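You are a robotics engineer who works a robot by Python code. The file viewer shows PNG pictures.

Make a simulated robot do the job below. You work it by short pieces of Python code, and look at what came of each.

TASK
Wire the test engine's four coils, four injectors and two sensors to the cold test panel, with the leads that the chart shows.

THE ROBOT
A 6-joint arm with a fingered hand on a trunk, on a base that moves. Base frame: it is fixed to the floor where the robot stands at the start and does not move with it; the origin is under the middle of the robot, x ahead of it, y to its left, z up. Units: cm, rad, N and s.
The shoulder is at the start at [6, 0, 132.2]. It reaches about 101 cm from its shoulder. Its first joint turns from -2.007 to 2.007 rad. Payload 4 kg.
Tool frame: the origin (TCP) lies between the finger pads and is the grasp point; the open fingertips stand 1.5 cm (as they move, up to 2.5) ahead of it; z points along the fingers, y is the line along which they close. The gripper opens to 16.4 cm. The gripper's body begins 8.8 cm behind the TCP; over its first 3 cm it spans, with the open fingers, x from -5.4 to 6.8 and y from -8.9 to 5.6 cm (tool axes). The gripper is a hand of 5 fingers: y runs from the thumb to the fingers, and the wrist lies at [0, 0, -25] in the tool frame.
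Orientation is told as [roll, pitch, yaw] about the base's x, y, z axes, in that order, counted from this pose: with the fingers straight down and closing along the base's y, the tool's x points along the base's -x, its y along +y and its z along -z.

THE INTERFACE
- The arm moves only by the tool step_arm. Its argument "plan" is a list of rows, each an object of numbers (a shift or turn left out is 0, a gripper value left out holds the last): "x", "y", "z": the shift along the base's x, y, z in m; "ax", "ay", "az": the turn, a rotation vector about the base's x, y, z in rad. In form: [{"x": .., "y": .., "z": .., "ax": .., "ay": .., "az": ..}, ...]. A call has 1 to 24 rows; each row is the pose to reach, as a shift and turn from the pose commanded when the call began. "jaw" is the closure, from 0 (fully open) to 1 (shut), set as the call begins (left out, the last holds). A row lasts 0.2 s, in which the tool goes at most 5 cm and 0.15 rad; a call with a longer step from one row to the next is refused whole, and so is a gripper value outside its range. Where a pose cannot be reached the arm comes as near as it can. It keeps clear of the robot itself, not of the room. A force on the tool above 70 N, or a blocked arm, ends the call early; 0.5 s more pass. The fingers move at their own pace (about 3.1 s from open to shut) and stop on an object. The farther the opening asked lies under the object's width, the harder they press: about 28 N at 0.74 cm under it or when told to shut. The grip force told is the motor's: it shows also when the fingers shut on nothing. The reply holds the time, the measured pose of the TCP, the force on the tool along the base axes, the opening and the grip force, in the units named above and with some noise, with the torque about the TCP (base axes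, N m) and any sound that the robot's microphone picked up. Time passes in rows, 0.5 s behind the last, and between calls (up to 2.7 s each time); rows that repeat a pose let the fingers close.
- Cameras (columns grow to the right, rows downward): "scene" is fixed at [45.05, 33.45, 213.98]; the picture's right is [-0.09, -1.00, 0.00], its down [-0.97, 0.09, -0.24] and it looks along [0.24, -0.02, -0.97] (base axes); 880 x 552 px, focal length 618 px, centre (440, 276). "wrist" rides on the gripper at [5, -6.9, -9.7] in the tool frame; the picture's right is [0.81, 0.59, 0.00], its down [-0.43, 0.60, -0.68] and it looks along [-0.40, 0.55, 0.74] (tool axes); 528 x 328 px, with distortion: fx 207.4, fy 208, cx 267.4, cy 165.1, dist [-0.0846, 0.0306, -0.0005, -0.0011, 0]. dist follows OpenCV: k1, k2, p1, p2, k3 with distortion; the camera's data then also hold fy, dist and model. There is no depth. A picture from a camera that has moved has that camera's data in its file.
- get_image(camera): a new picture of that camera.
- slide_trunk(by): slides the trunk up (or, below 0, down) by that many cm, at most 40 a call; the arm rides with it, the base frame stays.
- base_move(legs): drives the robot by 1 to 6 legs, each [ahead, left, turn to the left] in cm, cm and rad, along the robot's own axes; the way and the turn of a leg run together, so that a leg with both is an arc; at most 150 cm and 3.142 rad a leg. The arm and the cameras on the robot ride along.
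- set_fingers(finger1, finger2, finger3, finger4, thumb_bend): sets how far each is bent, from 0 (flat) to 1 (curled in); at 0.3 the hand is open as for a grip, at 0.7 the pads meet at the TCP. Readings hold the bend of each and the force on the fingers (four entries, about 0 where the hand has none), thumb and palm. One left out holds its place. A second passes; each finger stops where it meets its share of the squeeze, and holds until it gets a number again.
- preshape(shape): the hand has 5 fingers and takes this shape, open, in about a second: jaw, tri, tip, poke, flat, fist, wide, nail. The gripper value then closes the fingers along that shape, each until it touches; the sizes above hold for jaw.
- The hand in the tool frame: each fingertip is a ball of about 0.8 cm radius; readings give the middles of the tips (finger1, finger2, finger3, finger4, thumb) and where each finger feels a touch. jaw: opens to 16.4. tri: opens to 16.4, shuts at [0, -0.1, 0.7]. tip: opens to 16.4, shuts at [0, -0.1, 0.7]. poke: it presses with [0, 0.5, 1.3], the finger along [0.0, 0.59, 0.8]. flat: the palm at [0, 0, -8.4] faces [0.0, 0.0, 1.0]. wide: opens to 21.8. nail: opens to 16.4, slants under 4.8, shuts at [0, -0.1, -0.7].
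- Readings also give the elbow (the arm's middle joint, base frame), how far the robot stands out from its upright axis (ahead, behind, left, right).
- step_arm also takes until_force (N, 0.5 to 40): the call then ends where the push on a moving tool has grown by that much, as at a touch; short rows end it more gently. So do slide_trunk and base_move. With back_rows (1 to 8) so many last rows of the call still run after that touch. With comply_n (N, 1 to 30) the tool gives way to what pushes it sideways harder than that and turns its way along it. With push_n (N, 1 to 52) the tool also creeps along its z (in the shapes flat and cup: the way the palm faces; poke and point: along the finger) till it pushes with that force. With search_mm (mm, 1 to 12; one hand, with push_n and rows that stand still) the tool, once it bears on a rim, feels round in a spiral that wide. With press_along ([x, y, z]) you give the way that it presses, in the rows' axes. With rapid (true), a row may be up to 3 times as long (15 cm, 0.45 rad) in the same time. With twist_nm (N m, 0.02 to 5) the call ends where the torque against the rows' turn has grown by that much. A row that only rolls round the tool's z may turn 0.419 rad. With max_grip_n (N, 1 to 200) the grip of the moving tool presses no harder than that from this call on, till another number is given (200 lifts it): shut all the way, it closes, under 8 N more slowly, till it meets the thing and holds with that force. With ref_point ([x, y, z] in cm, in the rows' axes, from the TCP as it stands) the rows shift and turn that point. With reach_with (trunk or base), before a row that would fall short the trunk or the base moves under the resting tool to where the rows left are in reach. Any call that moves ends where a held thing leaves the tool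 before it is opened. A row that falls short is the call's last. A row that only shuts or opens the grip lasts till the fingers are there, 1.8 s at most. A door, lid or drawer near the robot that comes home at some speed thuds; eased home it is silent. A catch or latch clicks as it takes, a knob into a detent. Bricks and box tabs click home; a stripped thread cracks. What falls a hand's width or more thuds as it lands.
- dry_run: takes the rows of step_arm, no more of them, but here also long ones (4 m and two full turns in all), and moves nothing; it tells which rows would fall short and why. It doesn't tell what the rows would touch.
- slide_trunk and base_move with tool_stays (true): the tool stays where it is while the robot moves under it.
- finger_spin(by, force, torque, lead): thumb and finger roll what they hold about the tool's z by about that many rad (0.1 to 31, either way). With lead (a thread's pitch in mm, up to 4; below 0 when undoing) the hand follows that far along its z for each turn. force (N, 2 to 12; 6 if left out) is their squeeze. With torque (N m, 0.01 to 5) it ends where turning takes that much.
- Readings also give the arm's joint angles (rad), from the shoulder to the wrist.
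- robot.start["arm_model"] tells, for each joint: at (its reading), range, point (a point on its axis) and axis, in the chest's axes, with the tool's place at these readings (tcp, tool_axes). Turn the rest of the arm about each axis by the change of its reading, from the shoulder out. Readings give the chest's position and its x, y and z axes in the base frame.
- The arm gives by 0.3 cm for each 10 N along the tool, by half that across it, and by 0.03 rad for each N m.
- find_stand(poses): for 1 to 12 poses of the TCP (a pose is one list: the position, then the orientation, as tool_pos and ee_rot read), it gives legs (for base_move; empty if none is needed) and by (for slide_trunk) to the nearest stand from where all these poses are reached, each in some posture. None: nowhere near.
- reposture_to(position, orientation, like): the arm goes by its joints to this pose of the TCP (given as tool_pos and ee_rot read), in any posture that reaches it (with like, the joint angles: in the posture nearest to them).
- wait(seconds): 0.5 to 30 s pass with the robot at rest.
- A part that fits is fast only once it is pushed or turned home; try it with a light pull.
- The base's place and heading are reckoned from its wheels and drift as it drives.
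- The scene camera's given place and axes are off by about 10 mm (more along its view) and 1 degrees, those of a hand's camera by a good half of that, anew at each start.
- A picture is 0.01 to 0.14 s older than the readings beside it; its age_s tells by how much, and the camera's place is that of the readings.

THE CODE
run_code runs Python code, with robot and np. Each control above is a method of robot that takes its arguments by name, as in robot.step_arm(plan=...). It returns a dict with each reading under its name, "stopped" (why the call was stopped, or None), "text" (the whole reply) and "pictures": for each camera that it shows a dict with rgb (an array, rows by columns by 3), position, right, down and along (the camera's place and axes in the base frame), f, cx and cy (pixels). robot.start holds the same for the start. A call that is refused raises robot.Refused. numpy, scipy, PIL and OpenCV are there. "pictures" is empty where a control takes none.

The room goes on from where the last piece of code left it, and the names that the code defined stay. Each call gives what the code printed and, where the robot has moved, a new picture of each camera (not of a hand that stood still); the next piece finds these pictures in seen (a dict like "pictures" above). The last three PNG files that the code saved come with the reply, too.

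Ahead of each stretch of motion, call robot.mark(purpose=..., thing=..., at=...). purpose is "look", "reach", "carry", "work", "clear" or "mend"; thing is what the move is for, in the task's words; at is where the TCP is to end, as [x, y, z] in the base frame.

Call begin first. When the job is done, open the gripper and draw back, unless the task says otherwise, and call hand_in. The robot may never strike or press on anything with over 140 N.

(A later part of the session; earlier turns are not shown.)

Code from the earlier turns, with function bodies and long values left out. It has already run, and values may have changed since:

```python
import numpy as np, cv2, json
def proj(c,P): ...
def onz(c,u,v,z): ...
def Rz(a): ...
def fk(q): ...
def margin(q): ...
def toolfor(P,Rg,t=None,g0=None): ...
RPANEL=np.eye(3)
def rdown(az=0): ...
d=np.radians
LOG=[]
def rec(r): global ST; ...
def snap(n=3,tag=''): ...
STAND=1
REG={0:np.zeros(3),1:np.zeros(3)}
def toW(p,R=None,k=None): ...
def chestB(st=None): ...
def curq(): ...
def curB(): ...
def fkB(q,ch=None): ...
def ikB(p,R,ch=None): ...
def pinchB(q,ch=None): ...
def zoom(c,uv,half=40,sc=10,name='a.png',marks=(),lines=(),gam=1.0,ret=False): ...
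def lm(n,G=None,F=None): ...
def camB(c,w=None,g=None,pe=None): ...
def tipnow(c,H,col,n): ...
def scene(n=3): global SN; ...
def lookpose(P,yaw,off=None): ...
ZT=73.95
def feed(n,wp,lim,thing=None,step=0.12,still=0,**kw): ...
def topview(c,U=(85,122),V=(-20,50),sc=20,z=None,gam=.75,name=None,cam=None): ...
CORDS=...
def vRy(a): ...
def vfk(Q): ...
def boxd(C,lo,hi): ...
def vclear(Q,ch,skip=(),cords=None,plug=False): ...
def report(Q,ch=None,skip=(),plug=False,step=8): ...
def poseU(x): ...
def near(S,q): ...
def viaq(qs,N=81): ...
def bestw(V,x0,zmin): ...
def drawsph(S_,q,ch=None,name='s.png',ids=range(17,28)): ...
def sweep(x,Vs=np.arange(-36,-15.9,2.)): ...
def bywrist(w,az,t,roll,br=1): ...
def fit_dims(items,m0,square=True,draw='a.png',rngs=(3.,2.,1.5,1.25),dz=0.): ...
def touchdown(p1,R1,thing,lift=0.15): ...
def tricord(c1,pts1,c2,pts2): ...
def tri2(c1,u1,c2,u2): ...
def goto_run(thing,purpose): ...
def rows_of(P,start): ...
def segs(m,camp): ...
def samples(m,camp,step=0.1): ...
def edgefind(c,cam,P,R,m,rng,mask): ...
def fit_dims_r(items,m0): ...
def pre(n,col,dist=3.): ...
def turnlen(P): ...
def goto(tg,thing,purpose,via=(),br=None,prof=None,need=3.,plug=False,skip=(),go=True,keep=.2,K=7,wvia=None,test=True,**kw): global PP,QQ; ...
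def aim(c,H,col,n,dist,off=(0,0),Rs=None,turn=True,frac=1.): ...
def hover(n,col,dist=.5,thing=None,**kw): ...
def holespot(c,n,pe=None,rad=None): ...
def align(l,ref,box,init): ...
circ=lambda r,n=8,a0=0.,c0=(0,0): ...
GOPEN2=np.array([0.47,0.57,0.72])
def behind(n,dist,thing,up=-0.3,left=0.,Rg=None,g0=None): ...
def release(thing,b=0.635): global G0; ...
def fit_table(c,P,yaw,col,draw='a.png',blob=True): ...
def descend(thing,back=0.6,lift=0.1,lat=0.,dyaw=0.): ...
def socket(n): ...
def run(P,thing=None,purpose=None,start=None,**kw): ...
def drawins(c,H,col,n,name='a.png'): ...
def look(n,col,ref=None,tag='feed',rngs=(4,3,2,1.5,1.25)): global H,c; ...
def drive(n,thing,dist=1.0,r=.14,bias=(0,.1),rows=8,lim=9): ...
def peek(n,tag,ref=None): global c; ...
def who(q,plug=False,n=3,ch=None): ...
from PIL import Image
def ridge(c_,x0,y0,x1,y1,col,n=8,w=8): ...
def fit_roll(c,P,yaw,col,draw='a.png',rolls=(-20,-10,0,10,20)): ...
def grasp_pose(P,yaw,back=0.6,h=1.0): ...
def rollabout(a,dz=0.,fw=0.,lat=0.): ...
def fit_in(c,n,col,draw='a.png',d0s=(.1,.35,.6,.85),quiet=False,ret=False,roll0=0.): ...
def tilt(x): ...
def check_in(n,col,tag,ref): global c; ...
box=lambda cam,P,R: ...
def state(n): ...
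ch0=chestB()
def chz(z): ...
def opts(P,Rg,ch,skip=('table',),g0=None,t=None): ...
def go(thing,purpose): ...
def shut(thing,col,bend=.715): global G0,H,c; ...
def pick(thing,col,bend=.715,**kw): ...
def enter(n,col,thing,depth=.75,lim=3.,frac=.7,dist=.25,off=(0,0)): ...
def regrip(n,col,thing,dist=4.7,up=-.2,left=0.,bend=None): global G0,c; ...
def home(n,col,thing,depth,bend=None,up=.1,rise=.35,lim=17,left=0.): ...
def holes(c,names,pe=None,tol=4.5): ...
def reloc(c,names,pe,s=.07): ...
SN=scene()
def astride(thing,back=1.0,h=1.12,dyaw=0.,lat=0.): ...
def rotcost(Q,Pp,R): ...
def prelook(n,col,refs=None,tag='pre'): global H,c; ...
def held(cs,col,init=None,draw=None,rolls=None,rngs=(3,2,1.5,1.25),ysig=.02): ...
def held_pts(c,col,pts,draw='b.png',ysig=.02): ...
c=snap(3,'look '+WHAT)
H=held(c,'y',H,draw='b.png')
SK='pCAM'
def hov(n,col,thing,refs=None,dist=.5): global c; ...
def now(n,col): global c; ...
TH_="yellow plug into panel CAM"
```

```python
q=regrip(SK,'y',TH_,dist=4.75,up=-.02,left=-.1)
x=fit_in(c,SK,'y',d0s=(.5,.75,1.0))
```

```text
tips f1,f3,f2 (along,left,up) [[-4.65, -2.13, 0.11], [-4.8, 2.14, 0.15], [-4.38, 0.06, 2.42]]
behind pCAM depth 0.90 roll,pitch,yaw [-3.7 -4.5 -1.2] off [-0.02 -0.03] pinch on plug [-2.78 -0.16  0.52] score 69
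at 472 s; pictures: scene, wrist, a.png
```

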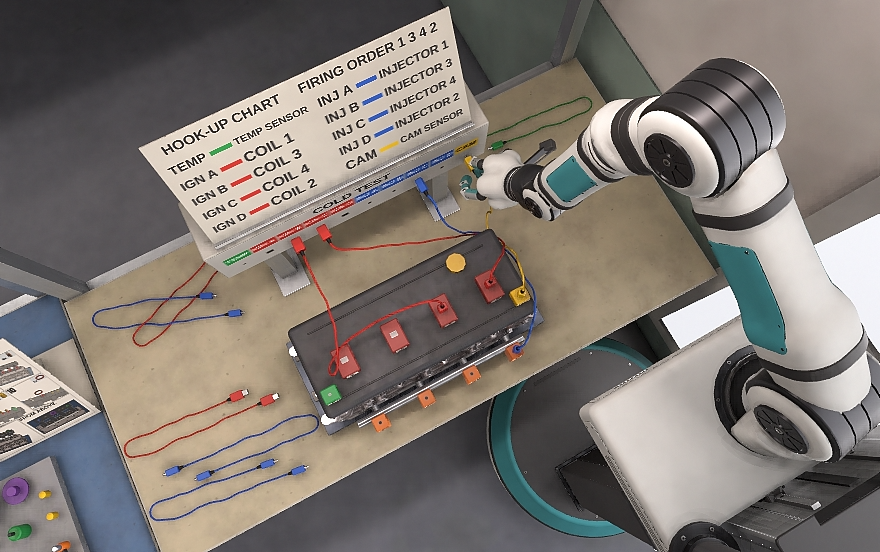

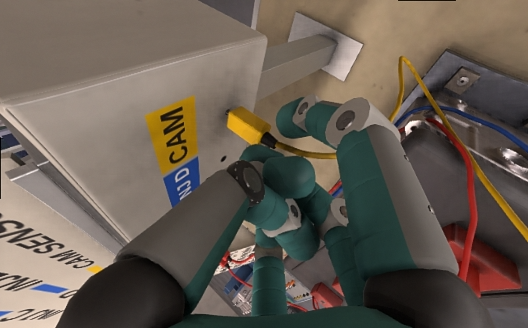

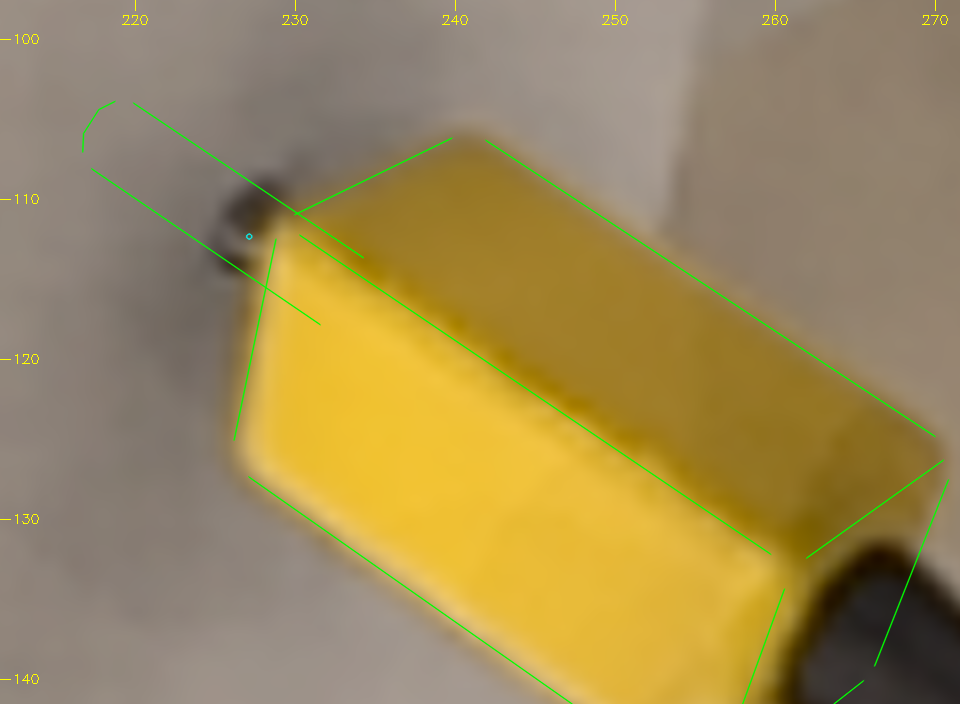

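```python
r=feed(SK,[(0,0,-.25)],5,TH_,step=.3)
ok=home(SK,'y',TH_,0.88,up=.35,left=-.1);print(ok)
pe=c['pe'].copy();c=snap(3,'home '+SK);c['pe']=pe;zoom(c,(260,130),(60,40),8,'b.png',gam=.7)
```

```text
moved [ 0.19 -0.08 -0.34] force [ 0.7 -0.3 -0.5] fingers 0.1 0.1 []
tips f1,f3,f2 (along,left,up) [[-4.57, -1.2, -0.24], [-4.41, 0.75, -0.21], [-4.43, 0.05, 1.94]]
[0.7, 3.1]
gap 0.46 rest 0.53 0.09 0.21
moved [1.4  0.1  0.61] force [-12.6   0.1   2.3] fingers 8.3 7.2 ['heard: snap']
True
at 477 s; pictures: scene, wrist, b.png
```

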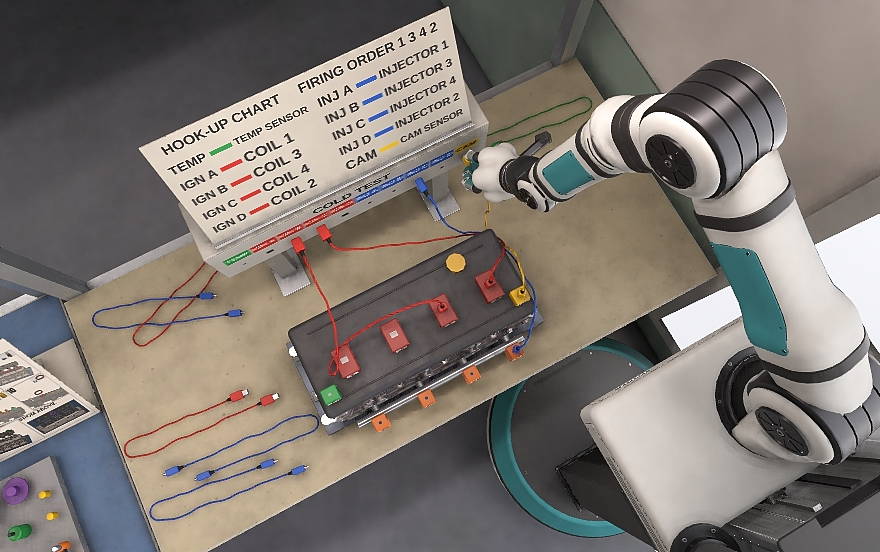

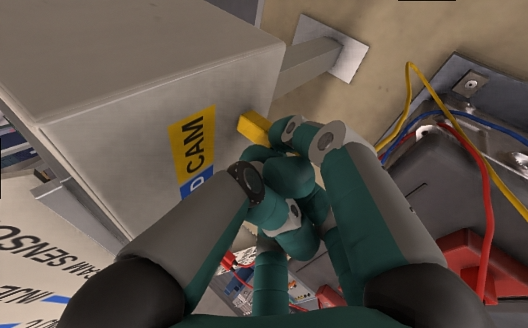

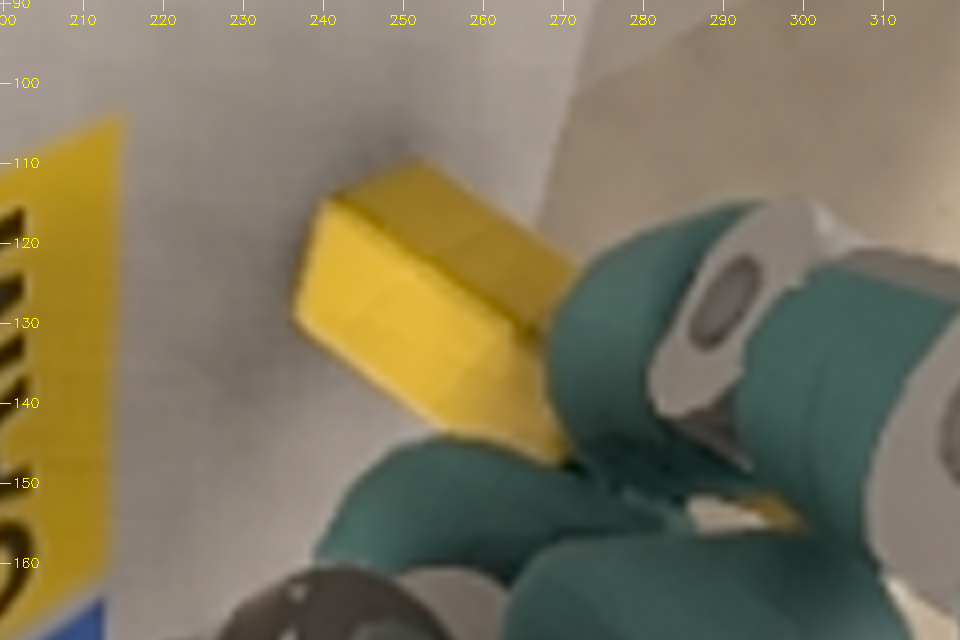

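```python
release("yellow plug in panel CAM",.635)
CORDS['Y']=np.array([[69.55,-12.47,96],[69.55,-12.47,101],[72,-14,102.5],[77,-16,96],[83,-18,85],[86,-18,82],[87,-17,90],[88,-15.5,101],[91,-14.7,104.5],[97.5,-14.67,105]])
scene(4);zoom(SN,(540,125),(70,45),8,'a.png')
print(ST['text'])
```

```text
fingers [0.0, 0.0, 0.1, 0.0, 0.0, 0.1] []
clock: 478.3
tool_pos: [92.91, 22.43, 106.38]
ee_rot: [-0.45, -0.51, 1.385]
wrist_force: [-0.7, 0.0, -1.2]
mean force: [-2.51, -0.96, 0.11]
ft_torque: [-0.03, -0.03, -0.01]
grip_width: 5.28
grip_force: 0.1
shape: fingers
bend: [0.63, 0.81, 0.63, 0.9, 1.0]
finger forces: [0.0, 0.0, 0.1, 0.0, 0.0, 0.1]
fingertips: [[2.13, -0.68, 0.6], [-0.65, -0.76, -0.94], [-1.31, 1.91, 0.58], [1.63, -0.07, -2.95], [0.03, 3.02, -4.6]]
joint angles: [-0.166, 0.881, 0.0, 2.019, -0.059, -0.426, -2.21]
elbow: [68.86, 6.15, 164.55]
trunk travel left (down, up): [-97.9, 1.1]
robot x, y, heading: [38.02, -12.24, 0.4]
stands out: [65.7, 33.3, 31.8, 30.8]
chest position: [38.38, -11.73, 145.13]
chest axes: [[0.9214, 0.3886, -0.0018], [-0.3886, 0.9214, -0.0012], [0.0012, 0.0018, 1.0]]
at 478 s; pictures: scene, wrist, a.png
```

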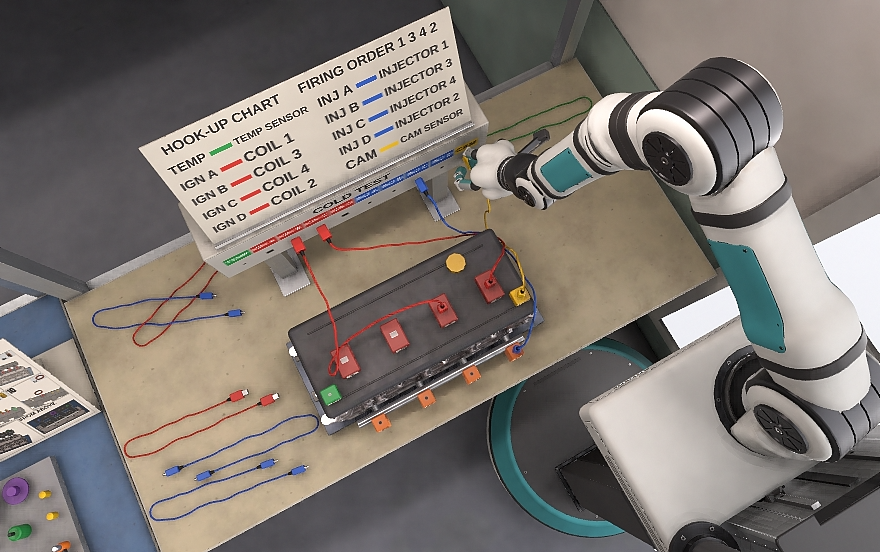

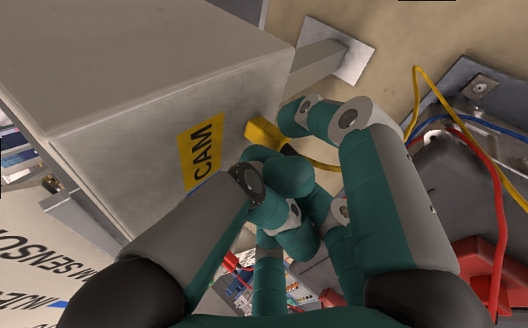

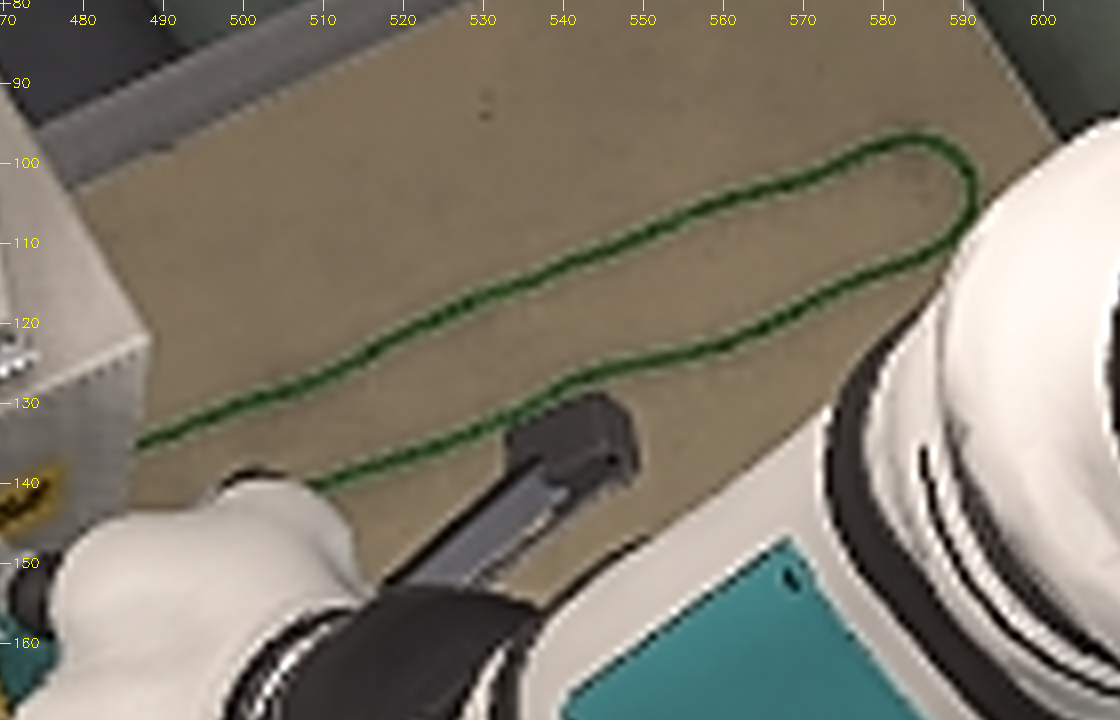

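```python
def chat(U,V,z,hd=0.):
    return (np.array([U,V,z],float),Rz(d(hd))@ch0[1])
print(ch0,chestB())
Pg=np.array([108,-30.5,ZT+1.1])
for U in(31.4,34,36,38):
  for z in(100,108,116,124):
    a=opts(*lookpose(Pg,d(90)),chat(U,-25.7,z),g0=GOPEN2);b=opts(Pg+[0,-1,0],Rz(d(90)),chat(U,-25.7,z),g0=GOPEN2)
    if b: print(U,z,a[:1],b)
print(len(LOG),[(i,c_['tag']) for i,c_ in enumerate(LOG)][:14])
ims=[robot.start['pictures']['wrist']['rgb']]+[LOG[i]['rgb'] for i in(0,1,2)]
Image.fromarray(np.vstack([np.hstack(ims[:2]),np.hstack(ims[2:])])).save('a.png');Image.fromarray(robot.start['pictures']['scene']['rgb']).save('b.png')
```

```text
(array([ 31.58, -25.9 , 145.  ]), array([[ 1.  , -0.02,  0.  ],
       [ 0.02,  1.  ,  0.  ],
       [-0.  , -0.  ,  1.  ]])) (array([ 31.57, -25.98, 145.13]), array([[ 1.  , -0.02,  0.  ],
       [ 0.02,  1.  ,  0.  ],
       [-0.  , -0.  ,  1.  ]]))
31.4 108 [] [([0.3, 1.41, 0.6, 0.63, 1.38, 1.71], 0.03, 7.7), ([0.3, 1.41, 0.6, -2.51, -1.38, -1.43], 0.03, 7.7)]
34 100 [] [([0.31, 1.13, 0.92, 0.63, 1.35, 1.68], 0.06, 7.7), ([0.31, 1.13, 0.92, -2.51, -1.35, -1.47], 0.06, 7.7)]
34 108 [([0.36, 1.24, 0.82, 0.62, 1.37, 1.65], 0.04, 6.1)] [([0.31, 1.28, 0.85, 0.65, 1.29, 1.63], 0.12, 7.7), ([0.31, 1.28, 0.85, -2.5, -1.29, -1.51], 0.12, 7.7)]
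34 116 [([0.35, 1.41, 0.69, 0.63, 1.33, 1.61], 0.08, 6.1)] [([0.31, 1.48, 0.68, 0.65, 1.27, 1.61], 0.15, 7.7), ([0.31, 1.48, 0.68, -2.49, -1.27, -1.53], 0.15, 7.7)]
36 100 [] [([0.32, 1.06, 1.05, 0.64, 1.31, 1.63], 0.11, 7.7), ([0.32, 1.06, 1.05, -2.5, -1.31, -1.51], 0.11, 7.7)]
36 108 [([0.36, 1.16, 0.96, 0.63, 1.32, 1.6], 0.09, 6.1)] [([0.32, 1.21, 0.99, 0.66, 1.24, 1.58], 0.18, 7.7), ([0.32, 1.21, 0.99, -2.49, -1.24, -1.56], 0.18, 7.7)]
36 116 [([0.36, 1.32, 0.87, 0.64, 1.27, 1.56], 0.14, 6.1)] [([0.32, 1.39, 0.86, 0.67, 1.2, 1.55], 0.21, 7.7), ([0.32, 1.39, 0.86, -2.48, -1.2, -1.59], 0.21, 7.7)]
36 124 [([0.36, 1.54, 0.66, 0.64, 1.26, 1.55], 0.15, 6.1)] [([0.32, 1.64, 0.59, 0.66, 1.22, 1.56], 0.2, 7.7), ([0.32, 1.64, 0.59, -2.48, -1.22, -1.58], 0.2, 7.7)]
38 100 [([0.37, 0.97, 1.11, 0.62, 1.36, 1.62], 0.05, 6.1)] [([0.33, 1.0, 1.17, 0.65, 1.27, 1.59], 0.15, 7.7), ([0.33, 1.0, 1.17, -2.5, -1.27, -1.55], 0.15, 7.7)]
38 108 [([0.37, 1.1, 1.09, 0.63, 1.28, 1.55], 0.14, 6.1)] [([0.33, 1.15, 1.11, 0.67, 1.19, 1.53], 0.22, 7.7), ([0.33, 1.15, 1.11, -2.48, -1.19, -1.61], 0.22, 7.7)]
38 116 [([0.37, 1.26, 1.0, 0.65, 1.22, 1.51], 0.19, 6.1)] [([0.33, 1.33, 0.99, 0.68, 1.15, 1.49], 0.26, 7.7), ([0.33, 1.33, 0.99, -2.46, -1.15, -1.65], 0.26, 7.7)]
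38 124 [([0.37, 1.45, 0.84, 0.65, 1.19, 1.49], 0.22, 6.1)] [([0.33, 1.55, 0.78, 0.68, 1.14, 1.49], 0.27, 7.7), ([0.33, 1.55, 0.78, -2.46, -1.14, -1.65], 0.27, 7.7)]
154 [(0, 'start'), (1, 'above R1'), (2, 'way'), (3, 'look R1a'), (4, 'first'), (5, 'tuck'), (6, 'tuck'), (7, 'at R1a'), (8, 'closed R1a'), (9, 'reopen R1a'), (10, 'bad2'), (11, 'free'), (12, 'turned'), (13, 'thumb in')]
at 478 s; pictures: a.png, b.png
```

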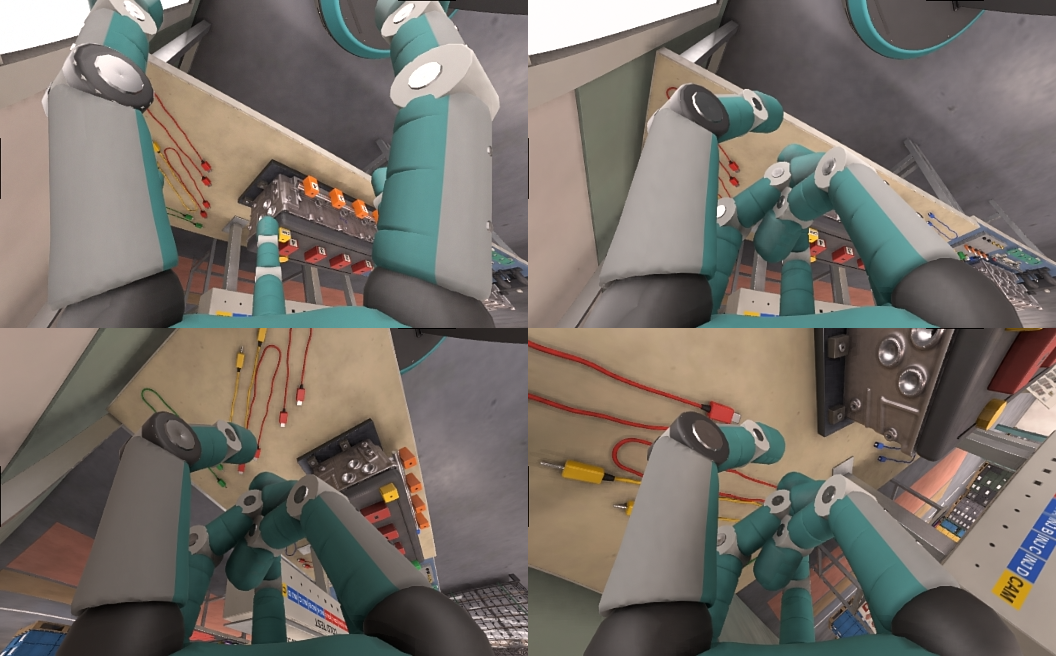

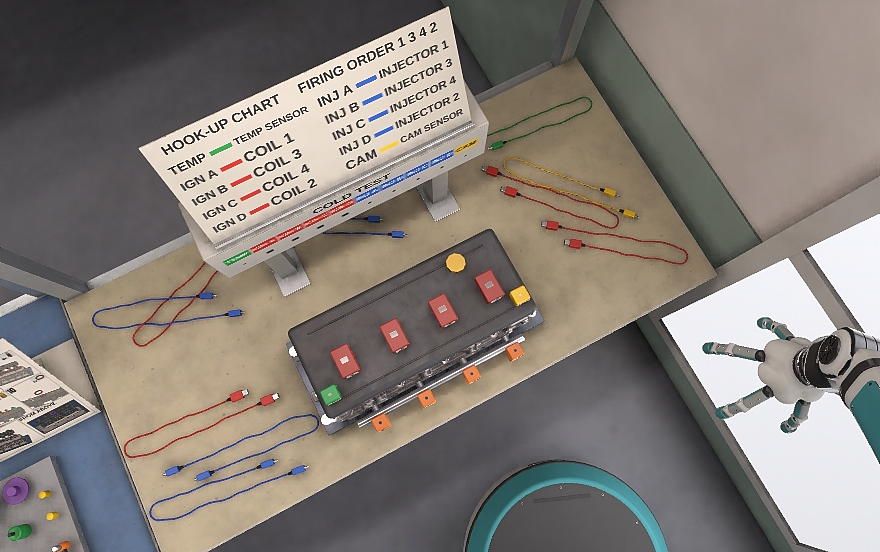

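```python
c0=LOG[0];im=topview(c0,U=(0,130),V=(-90,120),sc=5,z=3.,name='a.png')
zoom(c0,(400,175),(70,50),7,'b.png',gam=.7);zoom(c0,(190,35),(60,40),8,'c.png',gam=.7)
```

```text
at 478 s; pictures: a.png, b.png, c.png
```

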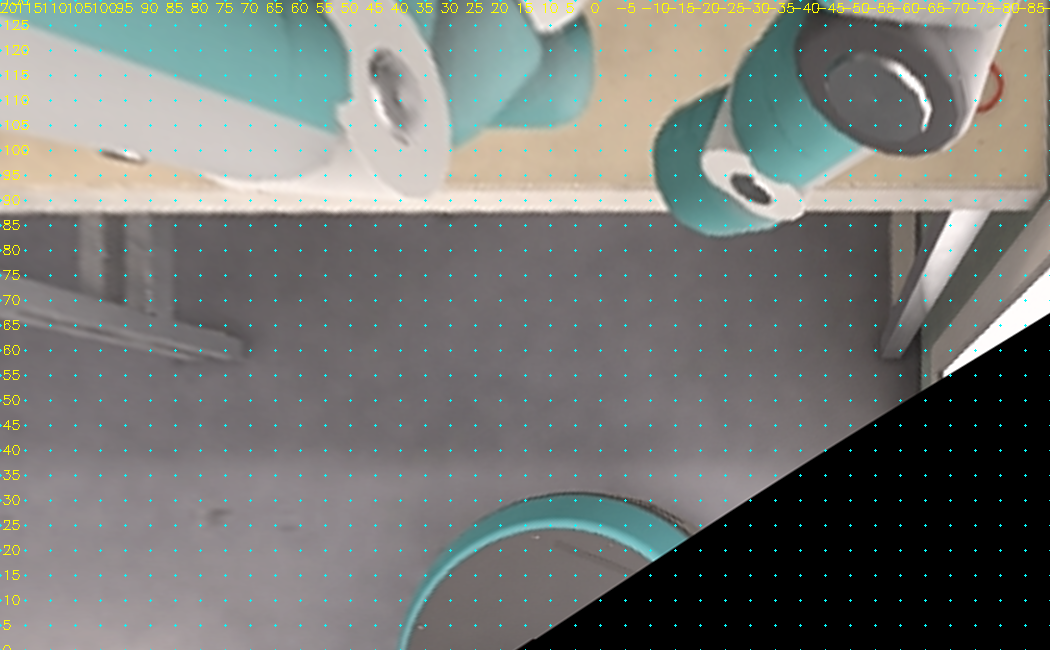

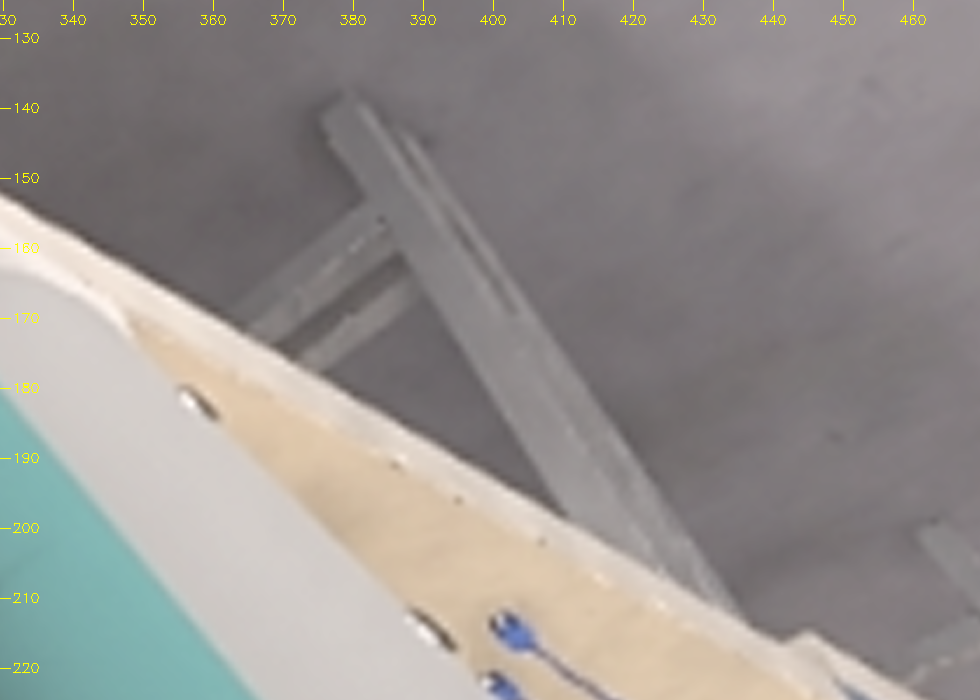

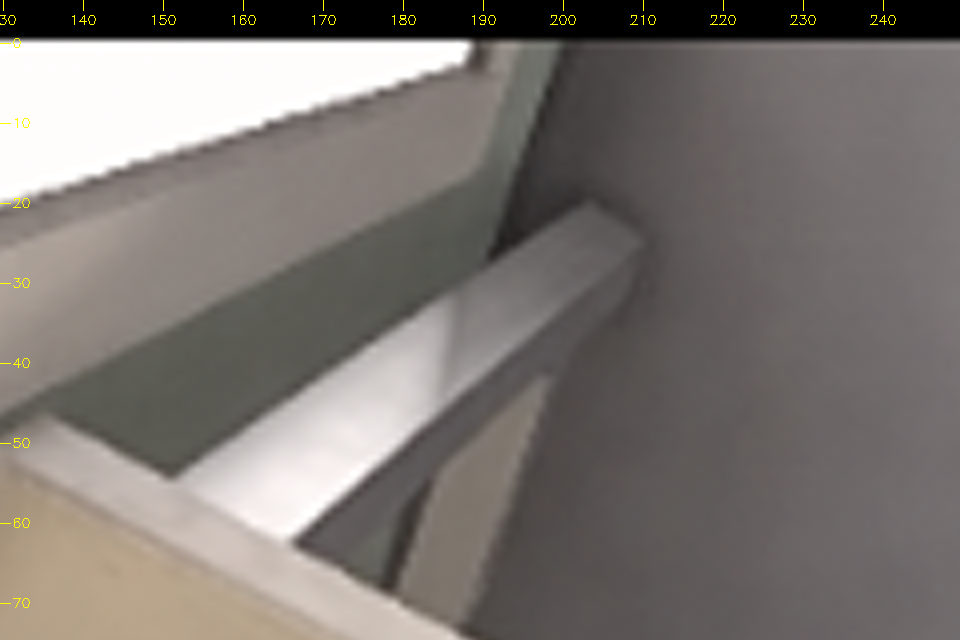

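```python
def best(P,Rg,ch,skip=('table',),g0=None):
    o=[(min(margin(q),abs(q[4])-.15),float(vclear(q,ch,skip)[0].min()),q) for q in ikB(*toolfor(P,Rg,g0=GOPEN2 if g0 is None else g0),ch) if margin(q)>.02]
    return max(o,key=lambda a:min(a[0],.4)+min(a[1],2)*.2) if o else None
picks={'rLF1':(82,50.5,-90),'rLF2':(78,45,-90),'rLB2':(112,41,-70),'bLB1':(106.5,47.7,-110),'bLB2':(99.8,43.5,-110),'b1a':(74,69.6,90),'b1b':(69.8,64,90),'b2a':(65.5,50.4,-90),'b2b':(61,45,-90),'G2':(88,62,105),'s1':(75,55,90),'s2':(70,50,110)}
def table(U,V,hd=0,zs=(145,132,120)):
    print('--- stand',U,V,hd);out=[]
    for k,(u,v,y) in picks.items():
        out.append(k+':'+'/'.join('-' if b is None else '%.2f,%.0f'%b[:2] for b in [best(np.array([u,v,ZT+1.1]),Rz(d(y)),chat(U,V,z,hd)) for z in zs]))
    for n in('c1','c2','temp','i1','i2','i3'):
        s=[]
        for z in zs[:2]:
            bs=[(best(lm(n)+[0,0,4],rdown(d(az)),chat(U,V,z,hd),skip=('table','temp','coil1','coil2','inj1','inj2','inj3','C3')),az) for az in((0,) if n[0]=='c' else(-45,-25,0,25,45))];bs=[b for b in bs if b[0]]
            b=max(bs,key=lambda a:min(a[0][0],.4)+min(a[0][1],2)*.2) if bs else None;s.append('-' if b is None else '%.2f,%.0f,az%d'%(b[0][0],b[0][1],b[1]))
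        out.append(n+':'+'/'.join(s))
    for n in('pTEMP','pIGNA','pIGND','pINJA','pINJB','pINJD'):
        out.append(n+':'+'/'.join('-' if b is None else '%.2f,%.0f'%b[:2] for b in [best(lm(n)-[3,0,0],RPANEL,chat(U,V,z,hd),skip=('table','panel','C3','R1','B4','Y')) for z in zs[:2]]))
    print('  '.join(out))
for s in((31,44,0),(36,42,0),(31,35,0),(27,48,0),(33,44,-20)): table(*s)
```

```text
--- stand 31 44 0
rLF1:0.59,11/0.62,11/0.58,11  rLF2:0.56,8/0.55,8/0.59,8  rLB2:-/-/0.41,7  bLB1:-/-/-  bLB2:-/-/0.11,9  b1a:0.50,13/0.50,13/0.48,13  b1b:0.53,18/0.53,18/0.35,17  b2a:0.46,13/0.45,9/0.41,8  b2b:0.40,8/0.39,5/0.24,4  G2:0.53,9/0.60,9/0.57,9  s1:0.50,3/0.50,3/0.48,3  s2:0.51,-1/0.50,-1/0.50,-1  c1:0.28,1,az0/0.04,6,az0  c2:0.41,6,az0/0.27,6,az0  temp:0.50,5,az45/0.27,5,az45  i1:0.53,3,az25/0.46,1,az45  i2:0.45,4,az0/0.47,3,az25  i3:0.44,4,az0/0.42,3,az-25  pTEMP:0.25,4/0.07,4  pIGNA:0.23,4/0.10,4  pIGND:0.23,4/0.24,4  pINJA:0.26,4/0.31,4  pINJB:0.31,4/0.38,4  pINJD:0.49,4/0.56,4
--- stand 36 42 0
rLF1:0.62,11/0.60,11/0.62,11  rLF2:0.52,8/0.51,8/0.54,8  rLB2:-/0.42,7/0.53,7  bLB1:-/-/-  bLB2:-/0.20,9/0.23,9  b1a:0.54,13/0.55,13/0.38,13  b1b:0.59,14/0.51,13/0.24,12  b2a:0.41,9/0.40,4/0.35,3  b2b:0.34,6/0.33,2/0.18,-1  G2:0.61,9/0.58,9/0.61,9  s1:0.50,3/0.50,3/0.35,3  s2:0.45,-1/0.44,-1/0.36,-1  c1:0.21,-4,az0/-  c2:0.41,5,az0/0.17,6,az0  temp:0.40,1,az45/0.16,1,az45  i1:0.50,2,az45/0.42,-1,az45  i2:0.42,2,az45/0.38,2,az45  i3:0.37,3,az25/0.36,3,az-25  pTEMP:0.35,4/0.12,4  pIGNA:0.33,4/0.14,4  pIGND:0.28,4/0.24,4  pINJA:0.28,4/0.29,4  pINJB:0.31,4/0.36,4  pINJD:0.43,4/0.51,4
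--- stand 31 35 0
rLF1:0.43,11/0.50,11/0.46,11  rLF2:0.60,8/0.63,8/0.59,8  rLB2:-/-/-  bLB1:-/-/-  bLB2:-/-/-  b1a:0.46,13/0.47,13/0.44,13  b1b:0.52,17/0.53,18/0.41,18  b2a:0.56,13/0.54,9/0.58,8  b2b:0.43,8/0.42,5/0.38,4  G2:0.56,9/0.63,9/0.61,9  s1:0.50,3/0.50,3/0.49,3  s2:0.50,-1/0.49,-1/0.48,-1  c1:0.08,1,az0/-  c2:0.31,2,az0/0.07,6,az0  temp:0.34,3,az45/0.08,5,az45  i1:0.58,1,az45/0.29,-2,az45  i2:0.53,3,az25/0.48,2,az45  i3:0.46,4,az0/0.41,3,az0  pTEMP:0.26,4/0.04,4  pIGNA:0.26,4/0.05,4  pIGND:0.22,4/0.15,4  pINJA:0.22,4/0.20,4  pINJB:0.24,4/0.26,4  pINJD:0.33,4/0.40,4
--- stand 27 48 0
rLF1:0.56,11/0.61,11/0.57,11  rLF2:0.58,8/0.56,8/0.60,8  rLB2:-/-/-  bLB1:-/-/-  bLB2:-/-/-  b1a:0.49,13/0.49,13/0.49,13  b1b:0.50,18/0.50,18/0.45,18  b2a:0.48,13/0.47,13/0.45,12  b2b:0.44,8/0.44,8/0.28,8  G2:-/0.50,9/0.48,9  s1:0.53,3/0.52,3/0.55,3  s2:0.59,-1/0.57,-1/0.63,-1  c1:0.38,6,az0/0.18,6,az0  c2:0.52,6,az0/0.43,6,az0  temp:0.46,5,az25/0.43,5,az45  i1:0.50,3,az25/0.45,2,az25  i2:0.46,4,az0/0.44,4,az0  i3:0.45,3,az-25/0.49,3,az-25  pTEMP:0.16,4/0.05,4  pIGNA:0.16,4/0.10,4  pIGND:0.24,4/0.29,4  pINJA:0.30,4/0.37,4  pINJB:0.38,4/0.46,4  pINJD:-/0.47,4
--- stand 33 44 -20
rLF1:0.59,11/0.62,11/0.58,11  rLF2:0.56,8/0.54,8/0.59,8  rLB2:-/-/0.45,7  bLB1:-/-/-  bLB2:-/-/0.14,9  b1a:0.50,13/0.51,13/0.46,13  b1b:0.55,12/0.55,12/0.32,10  b2a:0.45,8/0.44,3/0.41,1  b2b:0.38,4/0.37,2/0.24,-1  G2:0.59,9/0.63,9/0.61,9  s1:0.50,3/0.50,3/0.43,3  s2:0.48,-1/0.47,-1/0.45,-1  c1:0.23,5,az0/-  c2:0.42,6,az0/0.20,6,az0  temp:0.44,5,az45/0.20,5,az45  i1:0.55,2,az45/0.44,2,az45  i2:0.45,3,az0/0.48,3,az25  i3:0.49,4,az0/0.49,4,az0  pTEMP:0.28,4/0.08,4  pIGNA:0.27,4/0.10,4  pIGND:0.24,4/0.23,4  pINJA:0.26,4/0.28,4  pINJB:0.30,4/0.35,4  pINJD:0.44,4/0.51,4
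at 478 s; pictures: none, as the robot has not moved
```

```python
table(32,46,0)
WHAT="green lead's first plug";PLUG=np.array([108,-30.5,ZT+.7]);PYAW=d(90)
SH=np.array([6.,1.5,-23.])
P_,R_=lookpose(PLUG,PYAW);tg=toolfor(P_-SH,R_)
S_,Rs=socket('pCAM');p0=pinchB(curq())
goto(tg,WHAT,"reach",via=[p0+Rs@[-2.5,0,3.],p0+[-5,-5,6],[94,-31,109]],br=1,test=False,prof=[(.15,.02)])
q=QQ[-1];ch=chestB()
for a,b in((0,0),(.5,0),(1,0),(1,.3),(1,.6),(1,1)):
    print(a,b,who(q,ch=(ch[0]+SH*[a,a,b],ch[1])))
```

```text
--- stand 32 46 0
rLF1:0.63,11/0.61,11/0.61,11  rLF2:0.54,8/0.52,8/0.56,8  rLB2:-/-/0.48,7  bLB1:-/-/-  bLB2:-/-/0.17,9  b1a:0.51,13/0.51,13/0.45,13  b1b:0.53,17/0.53,17/0.32,16  b2a:0.44,13/0.43,8/0.36,7  b2b:0.40,8/0.40,4/0.20,3  G2:0.55,9/0.61,9/0.58,9  s1:0.50,3/0.49,3/0.46,3  s2:0.50,-1/0.49,-1/0.49,-1  c1:0.31,1,az0/0.07,6,az0  c2:0.45,6,az0/0.31,6,az0  temp:0.43,5,az45/0.31,5,az45  i1:0.50,3,az25/0.48,2,az45  i2:0.43,4,az0/0.41,3,az0  i3:0.42,3,az-25/0.43,3,az-25  pTEMP:0.26,4/0.09,4  pIGNA:0.24,4/0.12,4  pIGND:0.25,4/0.27,4  pINJA:0.28,4/0.33,4  pINJB:0.34,4/0.41,4  pINJD:0.53,4/0.60,4
min clear -3.36 at 6 (sphere 22), margin -0.01, min|j6| 0.43, rows 19
[95, -13, 83]:-3.3 [97, -17, 84]:-3.4 [96, -24, 88]:1.3 [93, -25, 93]:2.9 [92, -25, 100]:3.3 [92, -26, 106]:6.4 [94, -30, 108]:8.1 [98, -34, 106]:7.6 [102, -36, 103]:7.6
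[-0.17  0.88  2.02 -0.06 -0.43 -2.21] -> [ 0.41  1.    1.03 -2.54 -1.42 -1.52] turn [2.0, 1.58]
0 0 [(9.0, 'wall', 26), (11.4, 'postR', 26), (20.6, 'Y', 4)]
0.5 0 [(8.6, 'postR', 26), (20.4, 'Y', 4), (28.1, 'B4', 4)]
1 0 [(6.1, 'postR', 26), (20.6, 'Y', 4), (29.5, 'B4', 4)]
1 0.3 [(6.1, 'postR', 26), (21.0, 'Y', 15), (27.1, 'B4', 4)]
1 0.6 [(6.1, 'postR', 26), (22.5, 'Y', 32), (25.2, 'R1', 32)]
1 1 [(4.6, 'table', 0), (6.1, 'postR', 26), (16.7, 'Y', 32)]
at 478 s; pictures: none, as the robot has not moved
```

```python
import types,dis
def gl(f):
    out=set()
    def walk(co):
        for ins in dis.get_instructions(co):
            if ins.opname=='LOAD_GLOBAL': out.add(ins.argval)
        for k in co.co_consts:
            if isinstance(k,types.CodeType): walk(k)
    walk(f.__code__);return out
USE={}
for n,f in list(globals().items()):
    if isinstance(f,types.FunctionType) and f.__globals__ is globals():
        for g in gl(f):
            if g in globals() and not isinstance(globals()[g],(types.FunctionType,types.ModuleType)): USE.setdefault(g,[]).append(n)
print({k:v[:4] for k,v in USE.items()})
print(robot.start['arm_model'])
```

```text
{'robot': ['getimg', 'run', 'dry', 'descend'], 'RB': ['b2w', 'w2b', 'camS'], 'Rot': ['pose', 'rv', 'poses_of', 'toolmeas'], 'AZ': ['onfinger', 'onf', 'socket'], 'CT': ['onfinger'], 'A2': ['fk', 'ik', 'vfk'], 'A1': ['fk', 'ik', 'vfk'], 'L2': ['fk', 'ik', 'vfk'], 'L1': ['fk', 'ik', 'vfk'], 'ROFF': ['fk', 'ik', 'vfk'], 'SH': ['fk', 'ik', 'vfk'], 'QLO': ['margin', 'smooth'], 'QHI': ['margin', 'smooth'], 'ETOP': ['GR'], 'TILT': ['GR'], 'EZ': ['GR'], 'G0': ['toolfor', 'pinchB', 'vclear', 'regrip'], 'GOPEN2': ['best', 'behind', 'release', 'regrip'], 'STAND': ['snap', 'regR'], 'ST': ['snap', 'chestB', 'curq', 'curB'], 'LOG': ['snap',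 'ob', 'bundle', 'overlay'], 'TH': ['regR', 'camB'], 'REG': ['regR', 'camB', 'bundle'], 'JI': ['curq'], 'HS': ['clearance', '_clear0', 'spheres', 'vclear'], 'PchipInterpolator': ['path', 'lin', 'smooth', 'viaq'], 'OBS': ['ob', 'bundle', 'overlay'], 'S0': ['ob'], 'CN_p': ['toolmeas', 'camT', 'camB'], 'CN_R': ['toolmeas', 'camT', 'camB'], 'GEO': ['lm', 'bundle', 'setboxes'], 'FREE': ['lm', 'bundle'], 'PN': ['lm'], 'INTR': ['camT', 'camB'], 'CAL': ['camT', 'camS', 'camB', 'bundle'], 'SC': ['camS'], 'GEO0': ['bundle'], 'PERT': ['bundle'], 'PSIG': ['bundle'], 'TIPS': ['tipres'], 'TD': ['tipres'], 'ConvexHull': ['sil'], 'SG': ['sil', 'boxlines'], 'D': ['rs'], 'ims': ['rs'], 'ZT': ['setboxes', 'grasp_pose', 'fit_flat', 'tipsrel'], 'BOX': ['setboxes', '_clear0', 'vclear', 'who'], 'GROLL': ['grasp_pose'], 'DIM': ['fit_flat'], 'PLUG': ['tipsrel', 'descend', 'astride'], 'PYAW': ['tipsrel', 'descend', 'rollabout', 'astride'], 'CT2': ['onf'], 'd': ['mk', 'socket', 'chat', 'scan_down'], 'ROLL': ['socket'], 'RPANEL': ['socket', 'table'], 'ct': ['onside'], 'mid': ['onside'], 'Gr': ['onside'], 'RB_': ['segs'], 'WEDGE': ['edgefind'], 'MOD': ['fit_held', 'heldtip', 'drawins', 'fit_table'], 'LSIG': ['locate', 'chk', 'look', 'peek'], 'BIAS': ['heldtip'], 'c': ['now', 'chk', 'behind', 'tipsS'], 'H': ['now', 'chk', 'pre', 'hover'], 'SN': ['scene', 'sceneplug'], 'LOOK': ['lookpose'], 'ZP': ['fit_table', 'fit_dims_r', 'fit_roll'], 'LW': ['extra2'], 'CORDS': ['cordclear', 'vclear', 'who'], 'ch0': ['chat', 'chz'], 'GSHUT': ['scan_down', 'scan_pose', 'state'], 'RAD': ['vclear'], 'BSpline': ['smooth'], 'PB': ['poseU'], 'x0': ['cost'], 'ch': ['bywrist', 'bestw', 'sweep'], 'QQ': ['goto'], 'PP': ['goto', 'goto_run', 'go'], 'SING': ['rotcost'], 'GOPEN': ['release', 'regrip'], 'OPENB': ['regrip'], 'LAT0':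 ['held', 'held_pts'], 'picks': ['table']}
{'at': [0.46461, 0.35954, 0.0, 2.03558, -0.00017, 0.7463, -2.0354], 'range': [[-1.95477, 1.95477], [-0.31416, 2.70526], [0.0, 0.0], [0.03491, 2.56563], [-2.86234, 2.86234], [-1.41372, 1.41372], [-3.00197, 3.00197]], 'point': [[5.86, -0.01, -9.96], [5.85, -0.01, 0.04], [9.17, -1.68, 9.95], [20.17, -7.22, 31.7], [30.59, -12.43, 24.86], [47.29, -20.79, 4.7], [47.3, -20.79, -2.3]], 'axis': [[0.0011, 0.0001, -1.0], [0.4481, 0.894, 0.0006], [0.0, 0.0, 0.0], [0.4481, 0.894, 0.0006], [0.6079, -0.3042, -0.7335], [0.448, 0.894, 0.0005], [0.0012, 0.0, -1.0]], 'slides': [False, False, False, False, False, False, False], 'tcp': [47.32, -20.8, -20.3], 'tool_axes': [[-1.0, 0.0, -0.0012], [0.0, 1.0, 0.0], [0.0012, 0.0, -1.0]]}
at 478 s; pictures: none, as the robot has not moved
```

```python
import linecache,re
src=''.join(linecache.getlines(fk.__code__.co_filename))
print([l for l in src.split('\n') if re.search(r'\bSH\s*=',l)])
hits=[(k,l.strip()[:200]) for k,v in linecache.cache.items() if len(v)>2 and not k.startswith('/') for l in v[2] if re.search(r'\bSH\s*=',l)];print(hits)
```

```text
['SH=np.array([5.86,0,0.04])']
[('code13', 'SH=np.array([5.86,0,0.04])'), ('code310', 'SH=np.array([6.,1.5,-23.])')]
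at 478 s; pictures: none, as the robot has not moved
```

```python
SH=np.array([5.86,0,0.04])
import copy
CONST={k:copy.deepcopy(globals()[k]) for k in('RB','A1','A2','L1','L2','ROFF','SH','QLO','QHI','ETOP','EZ','GOPEN','GOPEN2','TH','JI','HS','CN_p','CN_R','ZT','ZP','RPANEL','LSIG','LOOK','GSHUT','RAD','LAT0','BIAS','GROLL','PN','WEDGE','SING','RB_','LW')}
def guard():
    bad=[k for k,v in CONST.items() if not np.array_equal(np.asarray(globals()[k]),np.asarray(v))]
    assert not bad and d is np.radians,bad
_rows_of=rows_of
def rows_of(*a,**k):
    guard();return _rows_of(*a,**k)
guard();print((fkB(curq())[0]-curB()[0]).round(2))
MV=np.array([6.,1.5,-23.])
P_,R_=lookpose(PLUG,PYAW);tg=toolfor(P_-MV,R_)
S_,Rs=socket('pCAM');p0=pinchB(curq())
goto(tg,WHAT,"reach",via=[p0+Rs@[-2.5,0,3.],p0+[-5,-5,6],[94,-31,109]],br=1,test=False,prof=[(.15,.02)])
q=QQ[-1];chx=chestB()
for a,b in((0,0),(.5,0),(1,0),(1,.3),(1,.6),(1,1)):
    print(a,b,who(q,ch=(chx[0]+MV*[a,a,b],chx[1])))
```

```text
[-0.02 -0.04  0.19]
min clear 0.91 at 0 (sphere 0), margin 0.18, min|j6| 0.43, rows 14
[95, -15, 106]:0.9 [92, -15, 108]:1.7 [90, -17, 110]:4.0 [90, -21, 111]:5.8 [91, -25, 111]:7.0 [93, -29, 110]:9.2 [95, -32, 108]:10.9 [99, -35, 105]:9.1 [102, -36, 103]:9.0
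[-0.17  0.88  2.02 -0.06 -0.43 -2.21] -> [ 0.39  1.44  0.82 -2.5  -1.23 -1.64] turn [1.59, 1.58]
0 0 [(9.0, 'wall', 26), (11.4, 'postR', 26), (20.6, 'Y', 4)]
0.5 0 [(8.6, 'postR', 26), (20.4, 'Y', 4), (28.1, 'B4', 4)]
1 0 [(6.1, 'postR', 26), (20.6, 'Y', 4), (29.5, 'B4', 4)]
1 0.3 [(6.1, 'postR', 26), (21.0, 'Y', 15), (27.1, 'B4', 4)]
1 0.6 [(6.1, 'postR', 26), (23.0, 'Y', 16), (26.4, 'B4', 4)]
1 1 [(4.6, 'table', 0), (6.1, 'postR', 26), (22.8, 'Y', 31)]
at 478 s; pictures: none, as the robot has not moved
```

```python
r=go(WHAT,"reach")
def basego(dU,dV,thing,purpose):
    global STAND
    chx=chestB();loc=chx[1].T@[dU,dV,0]
    robot.mark(purpose=purpose,thing=thing,at=[float(v) for v in toW(curB()[0]+[dU,dV,0])])
    r=rec(robot.base_move(legs=[[float(loc[0]),float(loc[1]),0.]]));STAND+=1;REG[STAND]=REG[STAND-1].copy()
    print('chest',chestB()[0].round(1),r['stopped'],r['finger forces'][0:3:2],[l for l in r['text'].split('\n') if 'heard' in l or 'bump' in l]);return r
def trunk(by,thing,purpose):
    robot.mark(purpose=purpose,thing=thing,at=[float(v) for v in toW(curB()[0]+[0,0,by])])
    r=rec(robot.slide_trunk(by=float(by)));print('chest',chestB()[0].round(1),r['stopped'],r['finger forces'][0:3:2],[l for l in r['text'].split('\n') if 'heard' in l]);return r
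if r and not r['stopped']:
    basego(6,1.5,WHAT,"reach");c=snap(3,'over green');print(pinchB(curq()).round(1));topview(c,U=(90,125),V=(-62,-12),sc=18,name='a.png')
```

```text
at [ 0.39  1.42  0.84 -2.5  -1.23 -1.65] off [-0.17 -0.19 -0.05] fingers 0.1 0.0 []
chest [ 37.8 -24.8 145.1] None [0.1, 0.0] []
[107.9 -34.8 102.7]
at 484 s; pictures: scene, wrist, a.png
```

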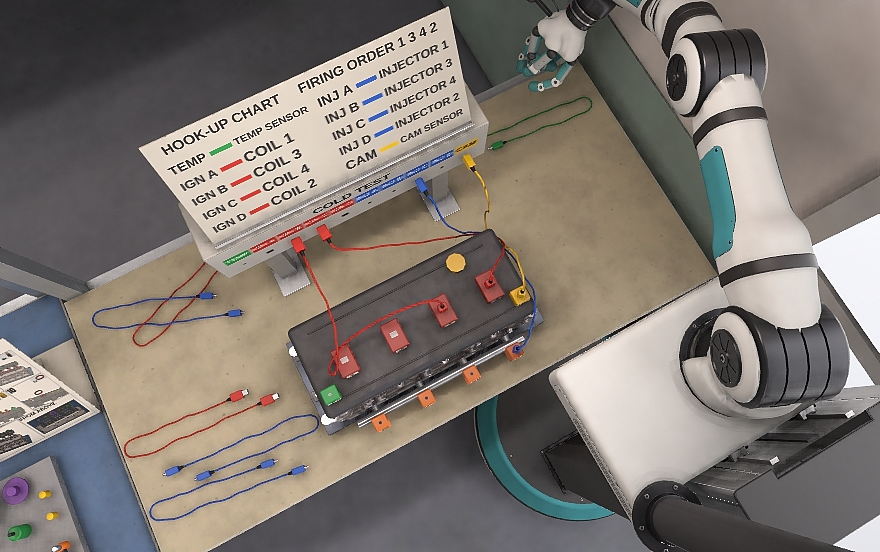

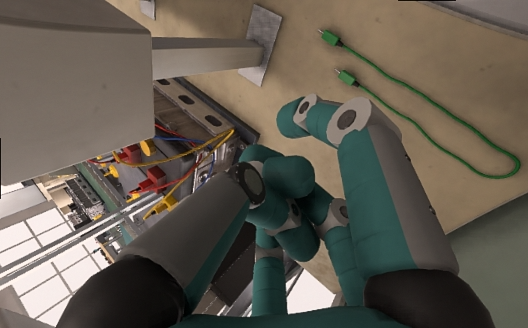

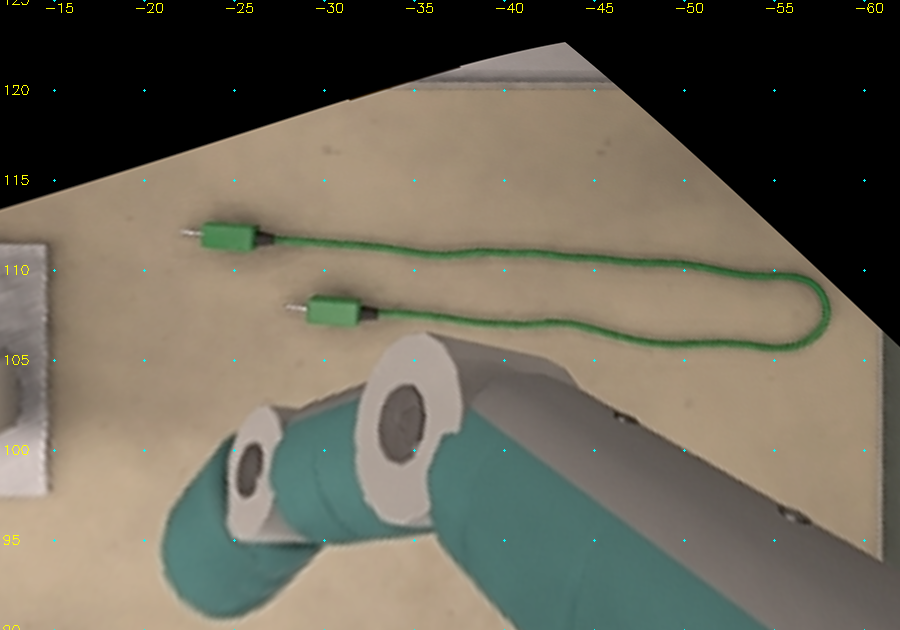

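```python
scene(3)
for z in(113,117,121): print(z,onz(SN,551,372,z).round(1),onz(SN,720,278,z).round(1))
print('edge',onz(SN,640,316,ZT).round(1),onz(SN,560,358,ZT).round(1))
cam=camB(c);chx=chestB()
lo,hi=np.array([-10,-19,-42]),np.array([15.7,19,-28]);K=np.array([[(lo,hi)[i][0],(lo,hi)[j][1],(lo,hi)[k][2]] for i in(0,1) for j in(0,1) for k in(0,1)]);KW=chx[0]+K@chx[1].T
ed=[(a,b) for a in range(8) for b in range(a) if bin(a^b).count('1')==1]
zoom(c,(280,265),(70,60),7,'a.png',gam=.7,lines=[(proj(cam,KW[a]),proj(cam,KW[b])) for a,b in ed])
zoom(SN,(660,380),(130,110),4,'b.png',lines=[(proj(SN,KW[a]),proj(SN,KW[b])) for a,b in ed])
```

```text
113 [ 53.6  -6.9 113. ] [ 53.9 -40.7 113. ]
117 [ 53.6  -6.1 117. ] [ 54.  -38.6 117. ]
121 [ 53.7  -5.3 121. ] [ 54.  -36.5 121. ]
edge [ 54.7 -39.5  73.9] [ 55.  -18.   73.9]
at 484 s; pictures: a.png, b.png
```

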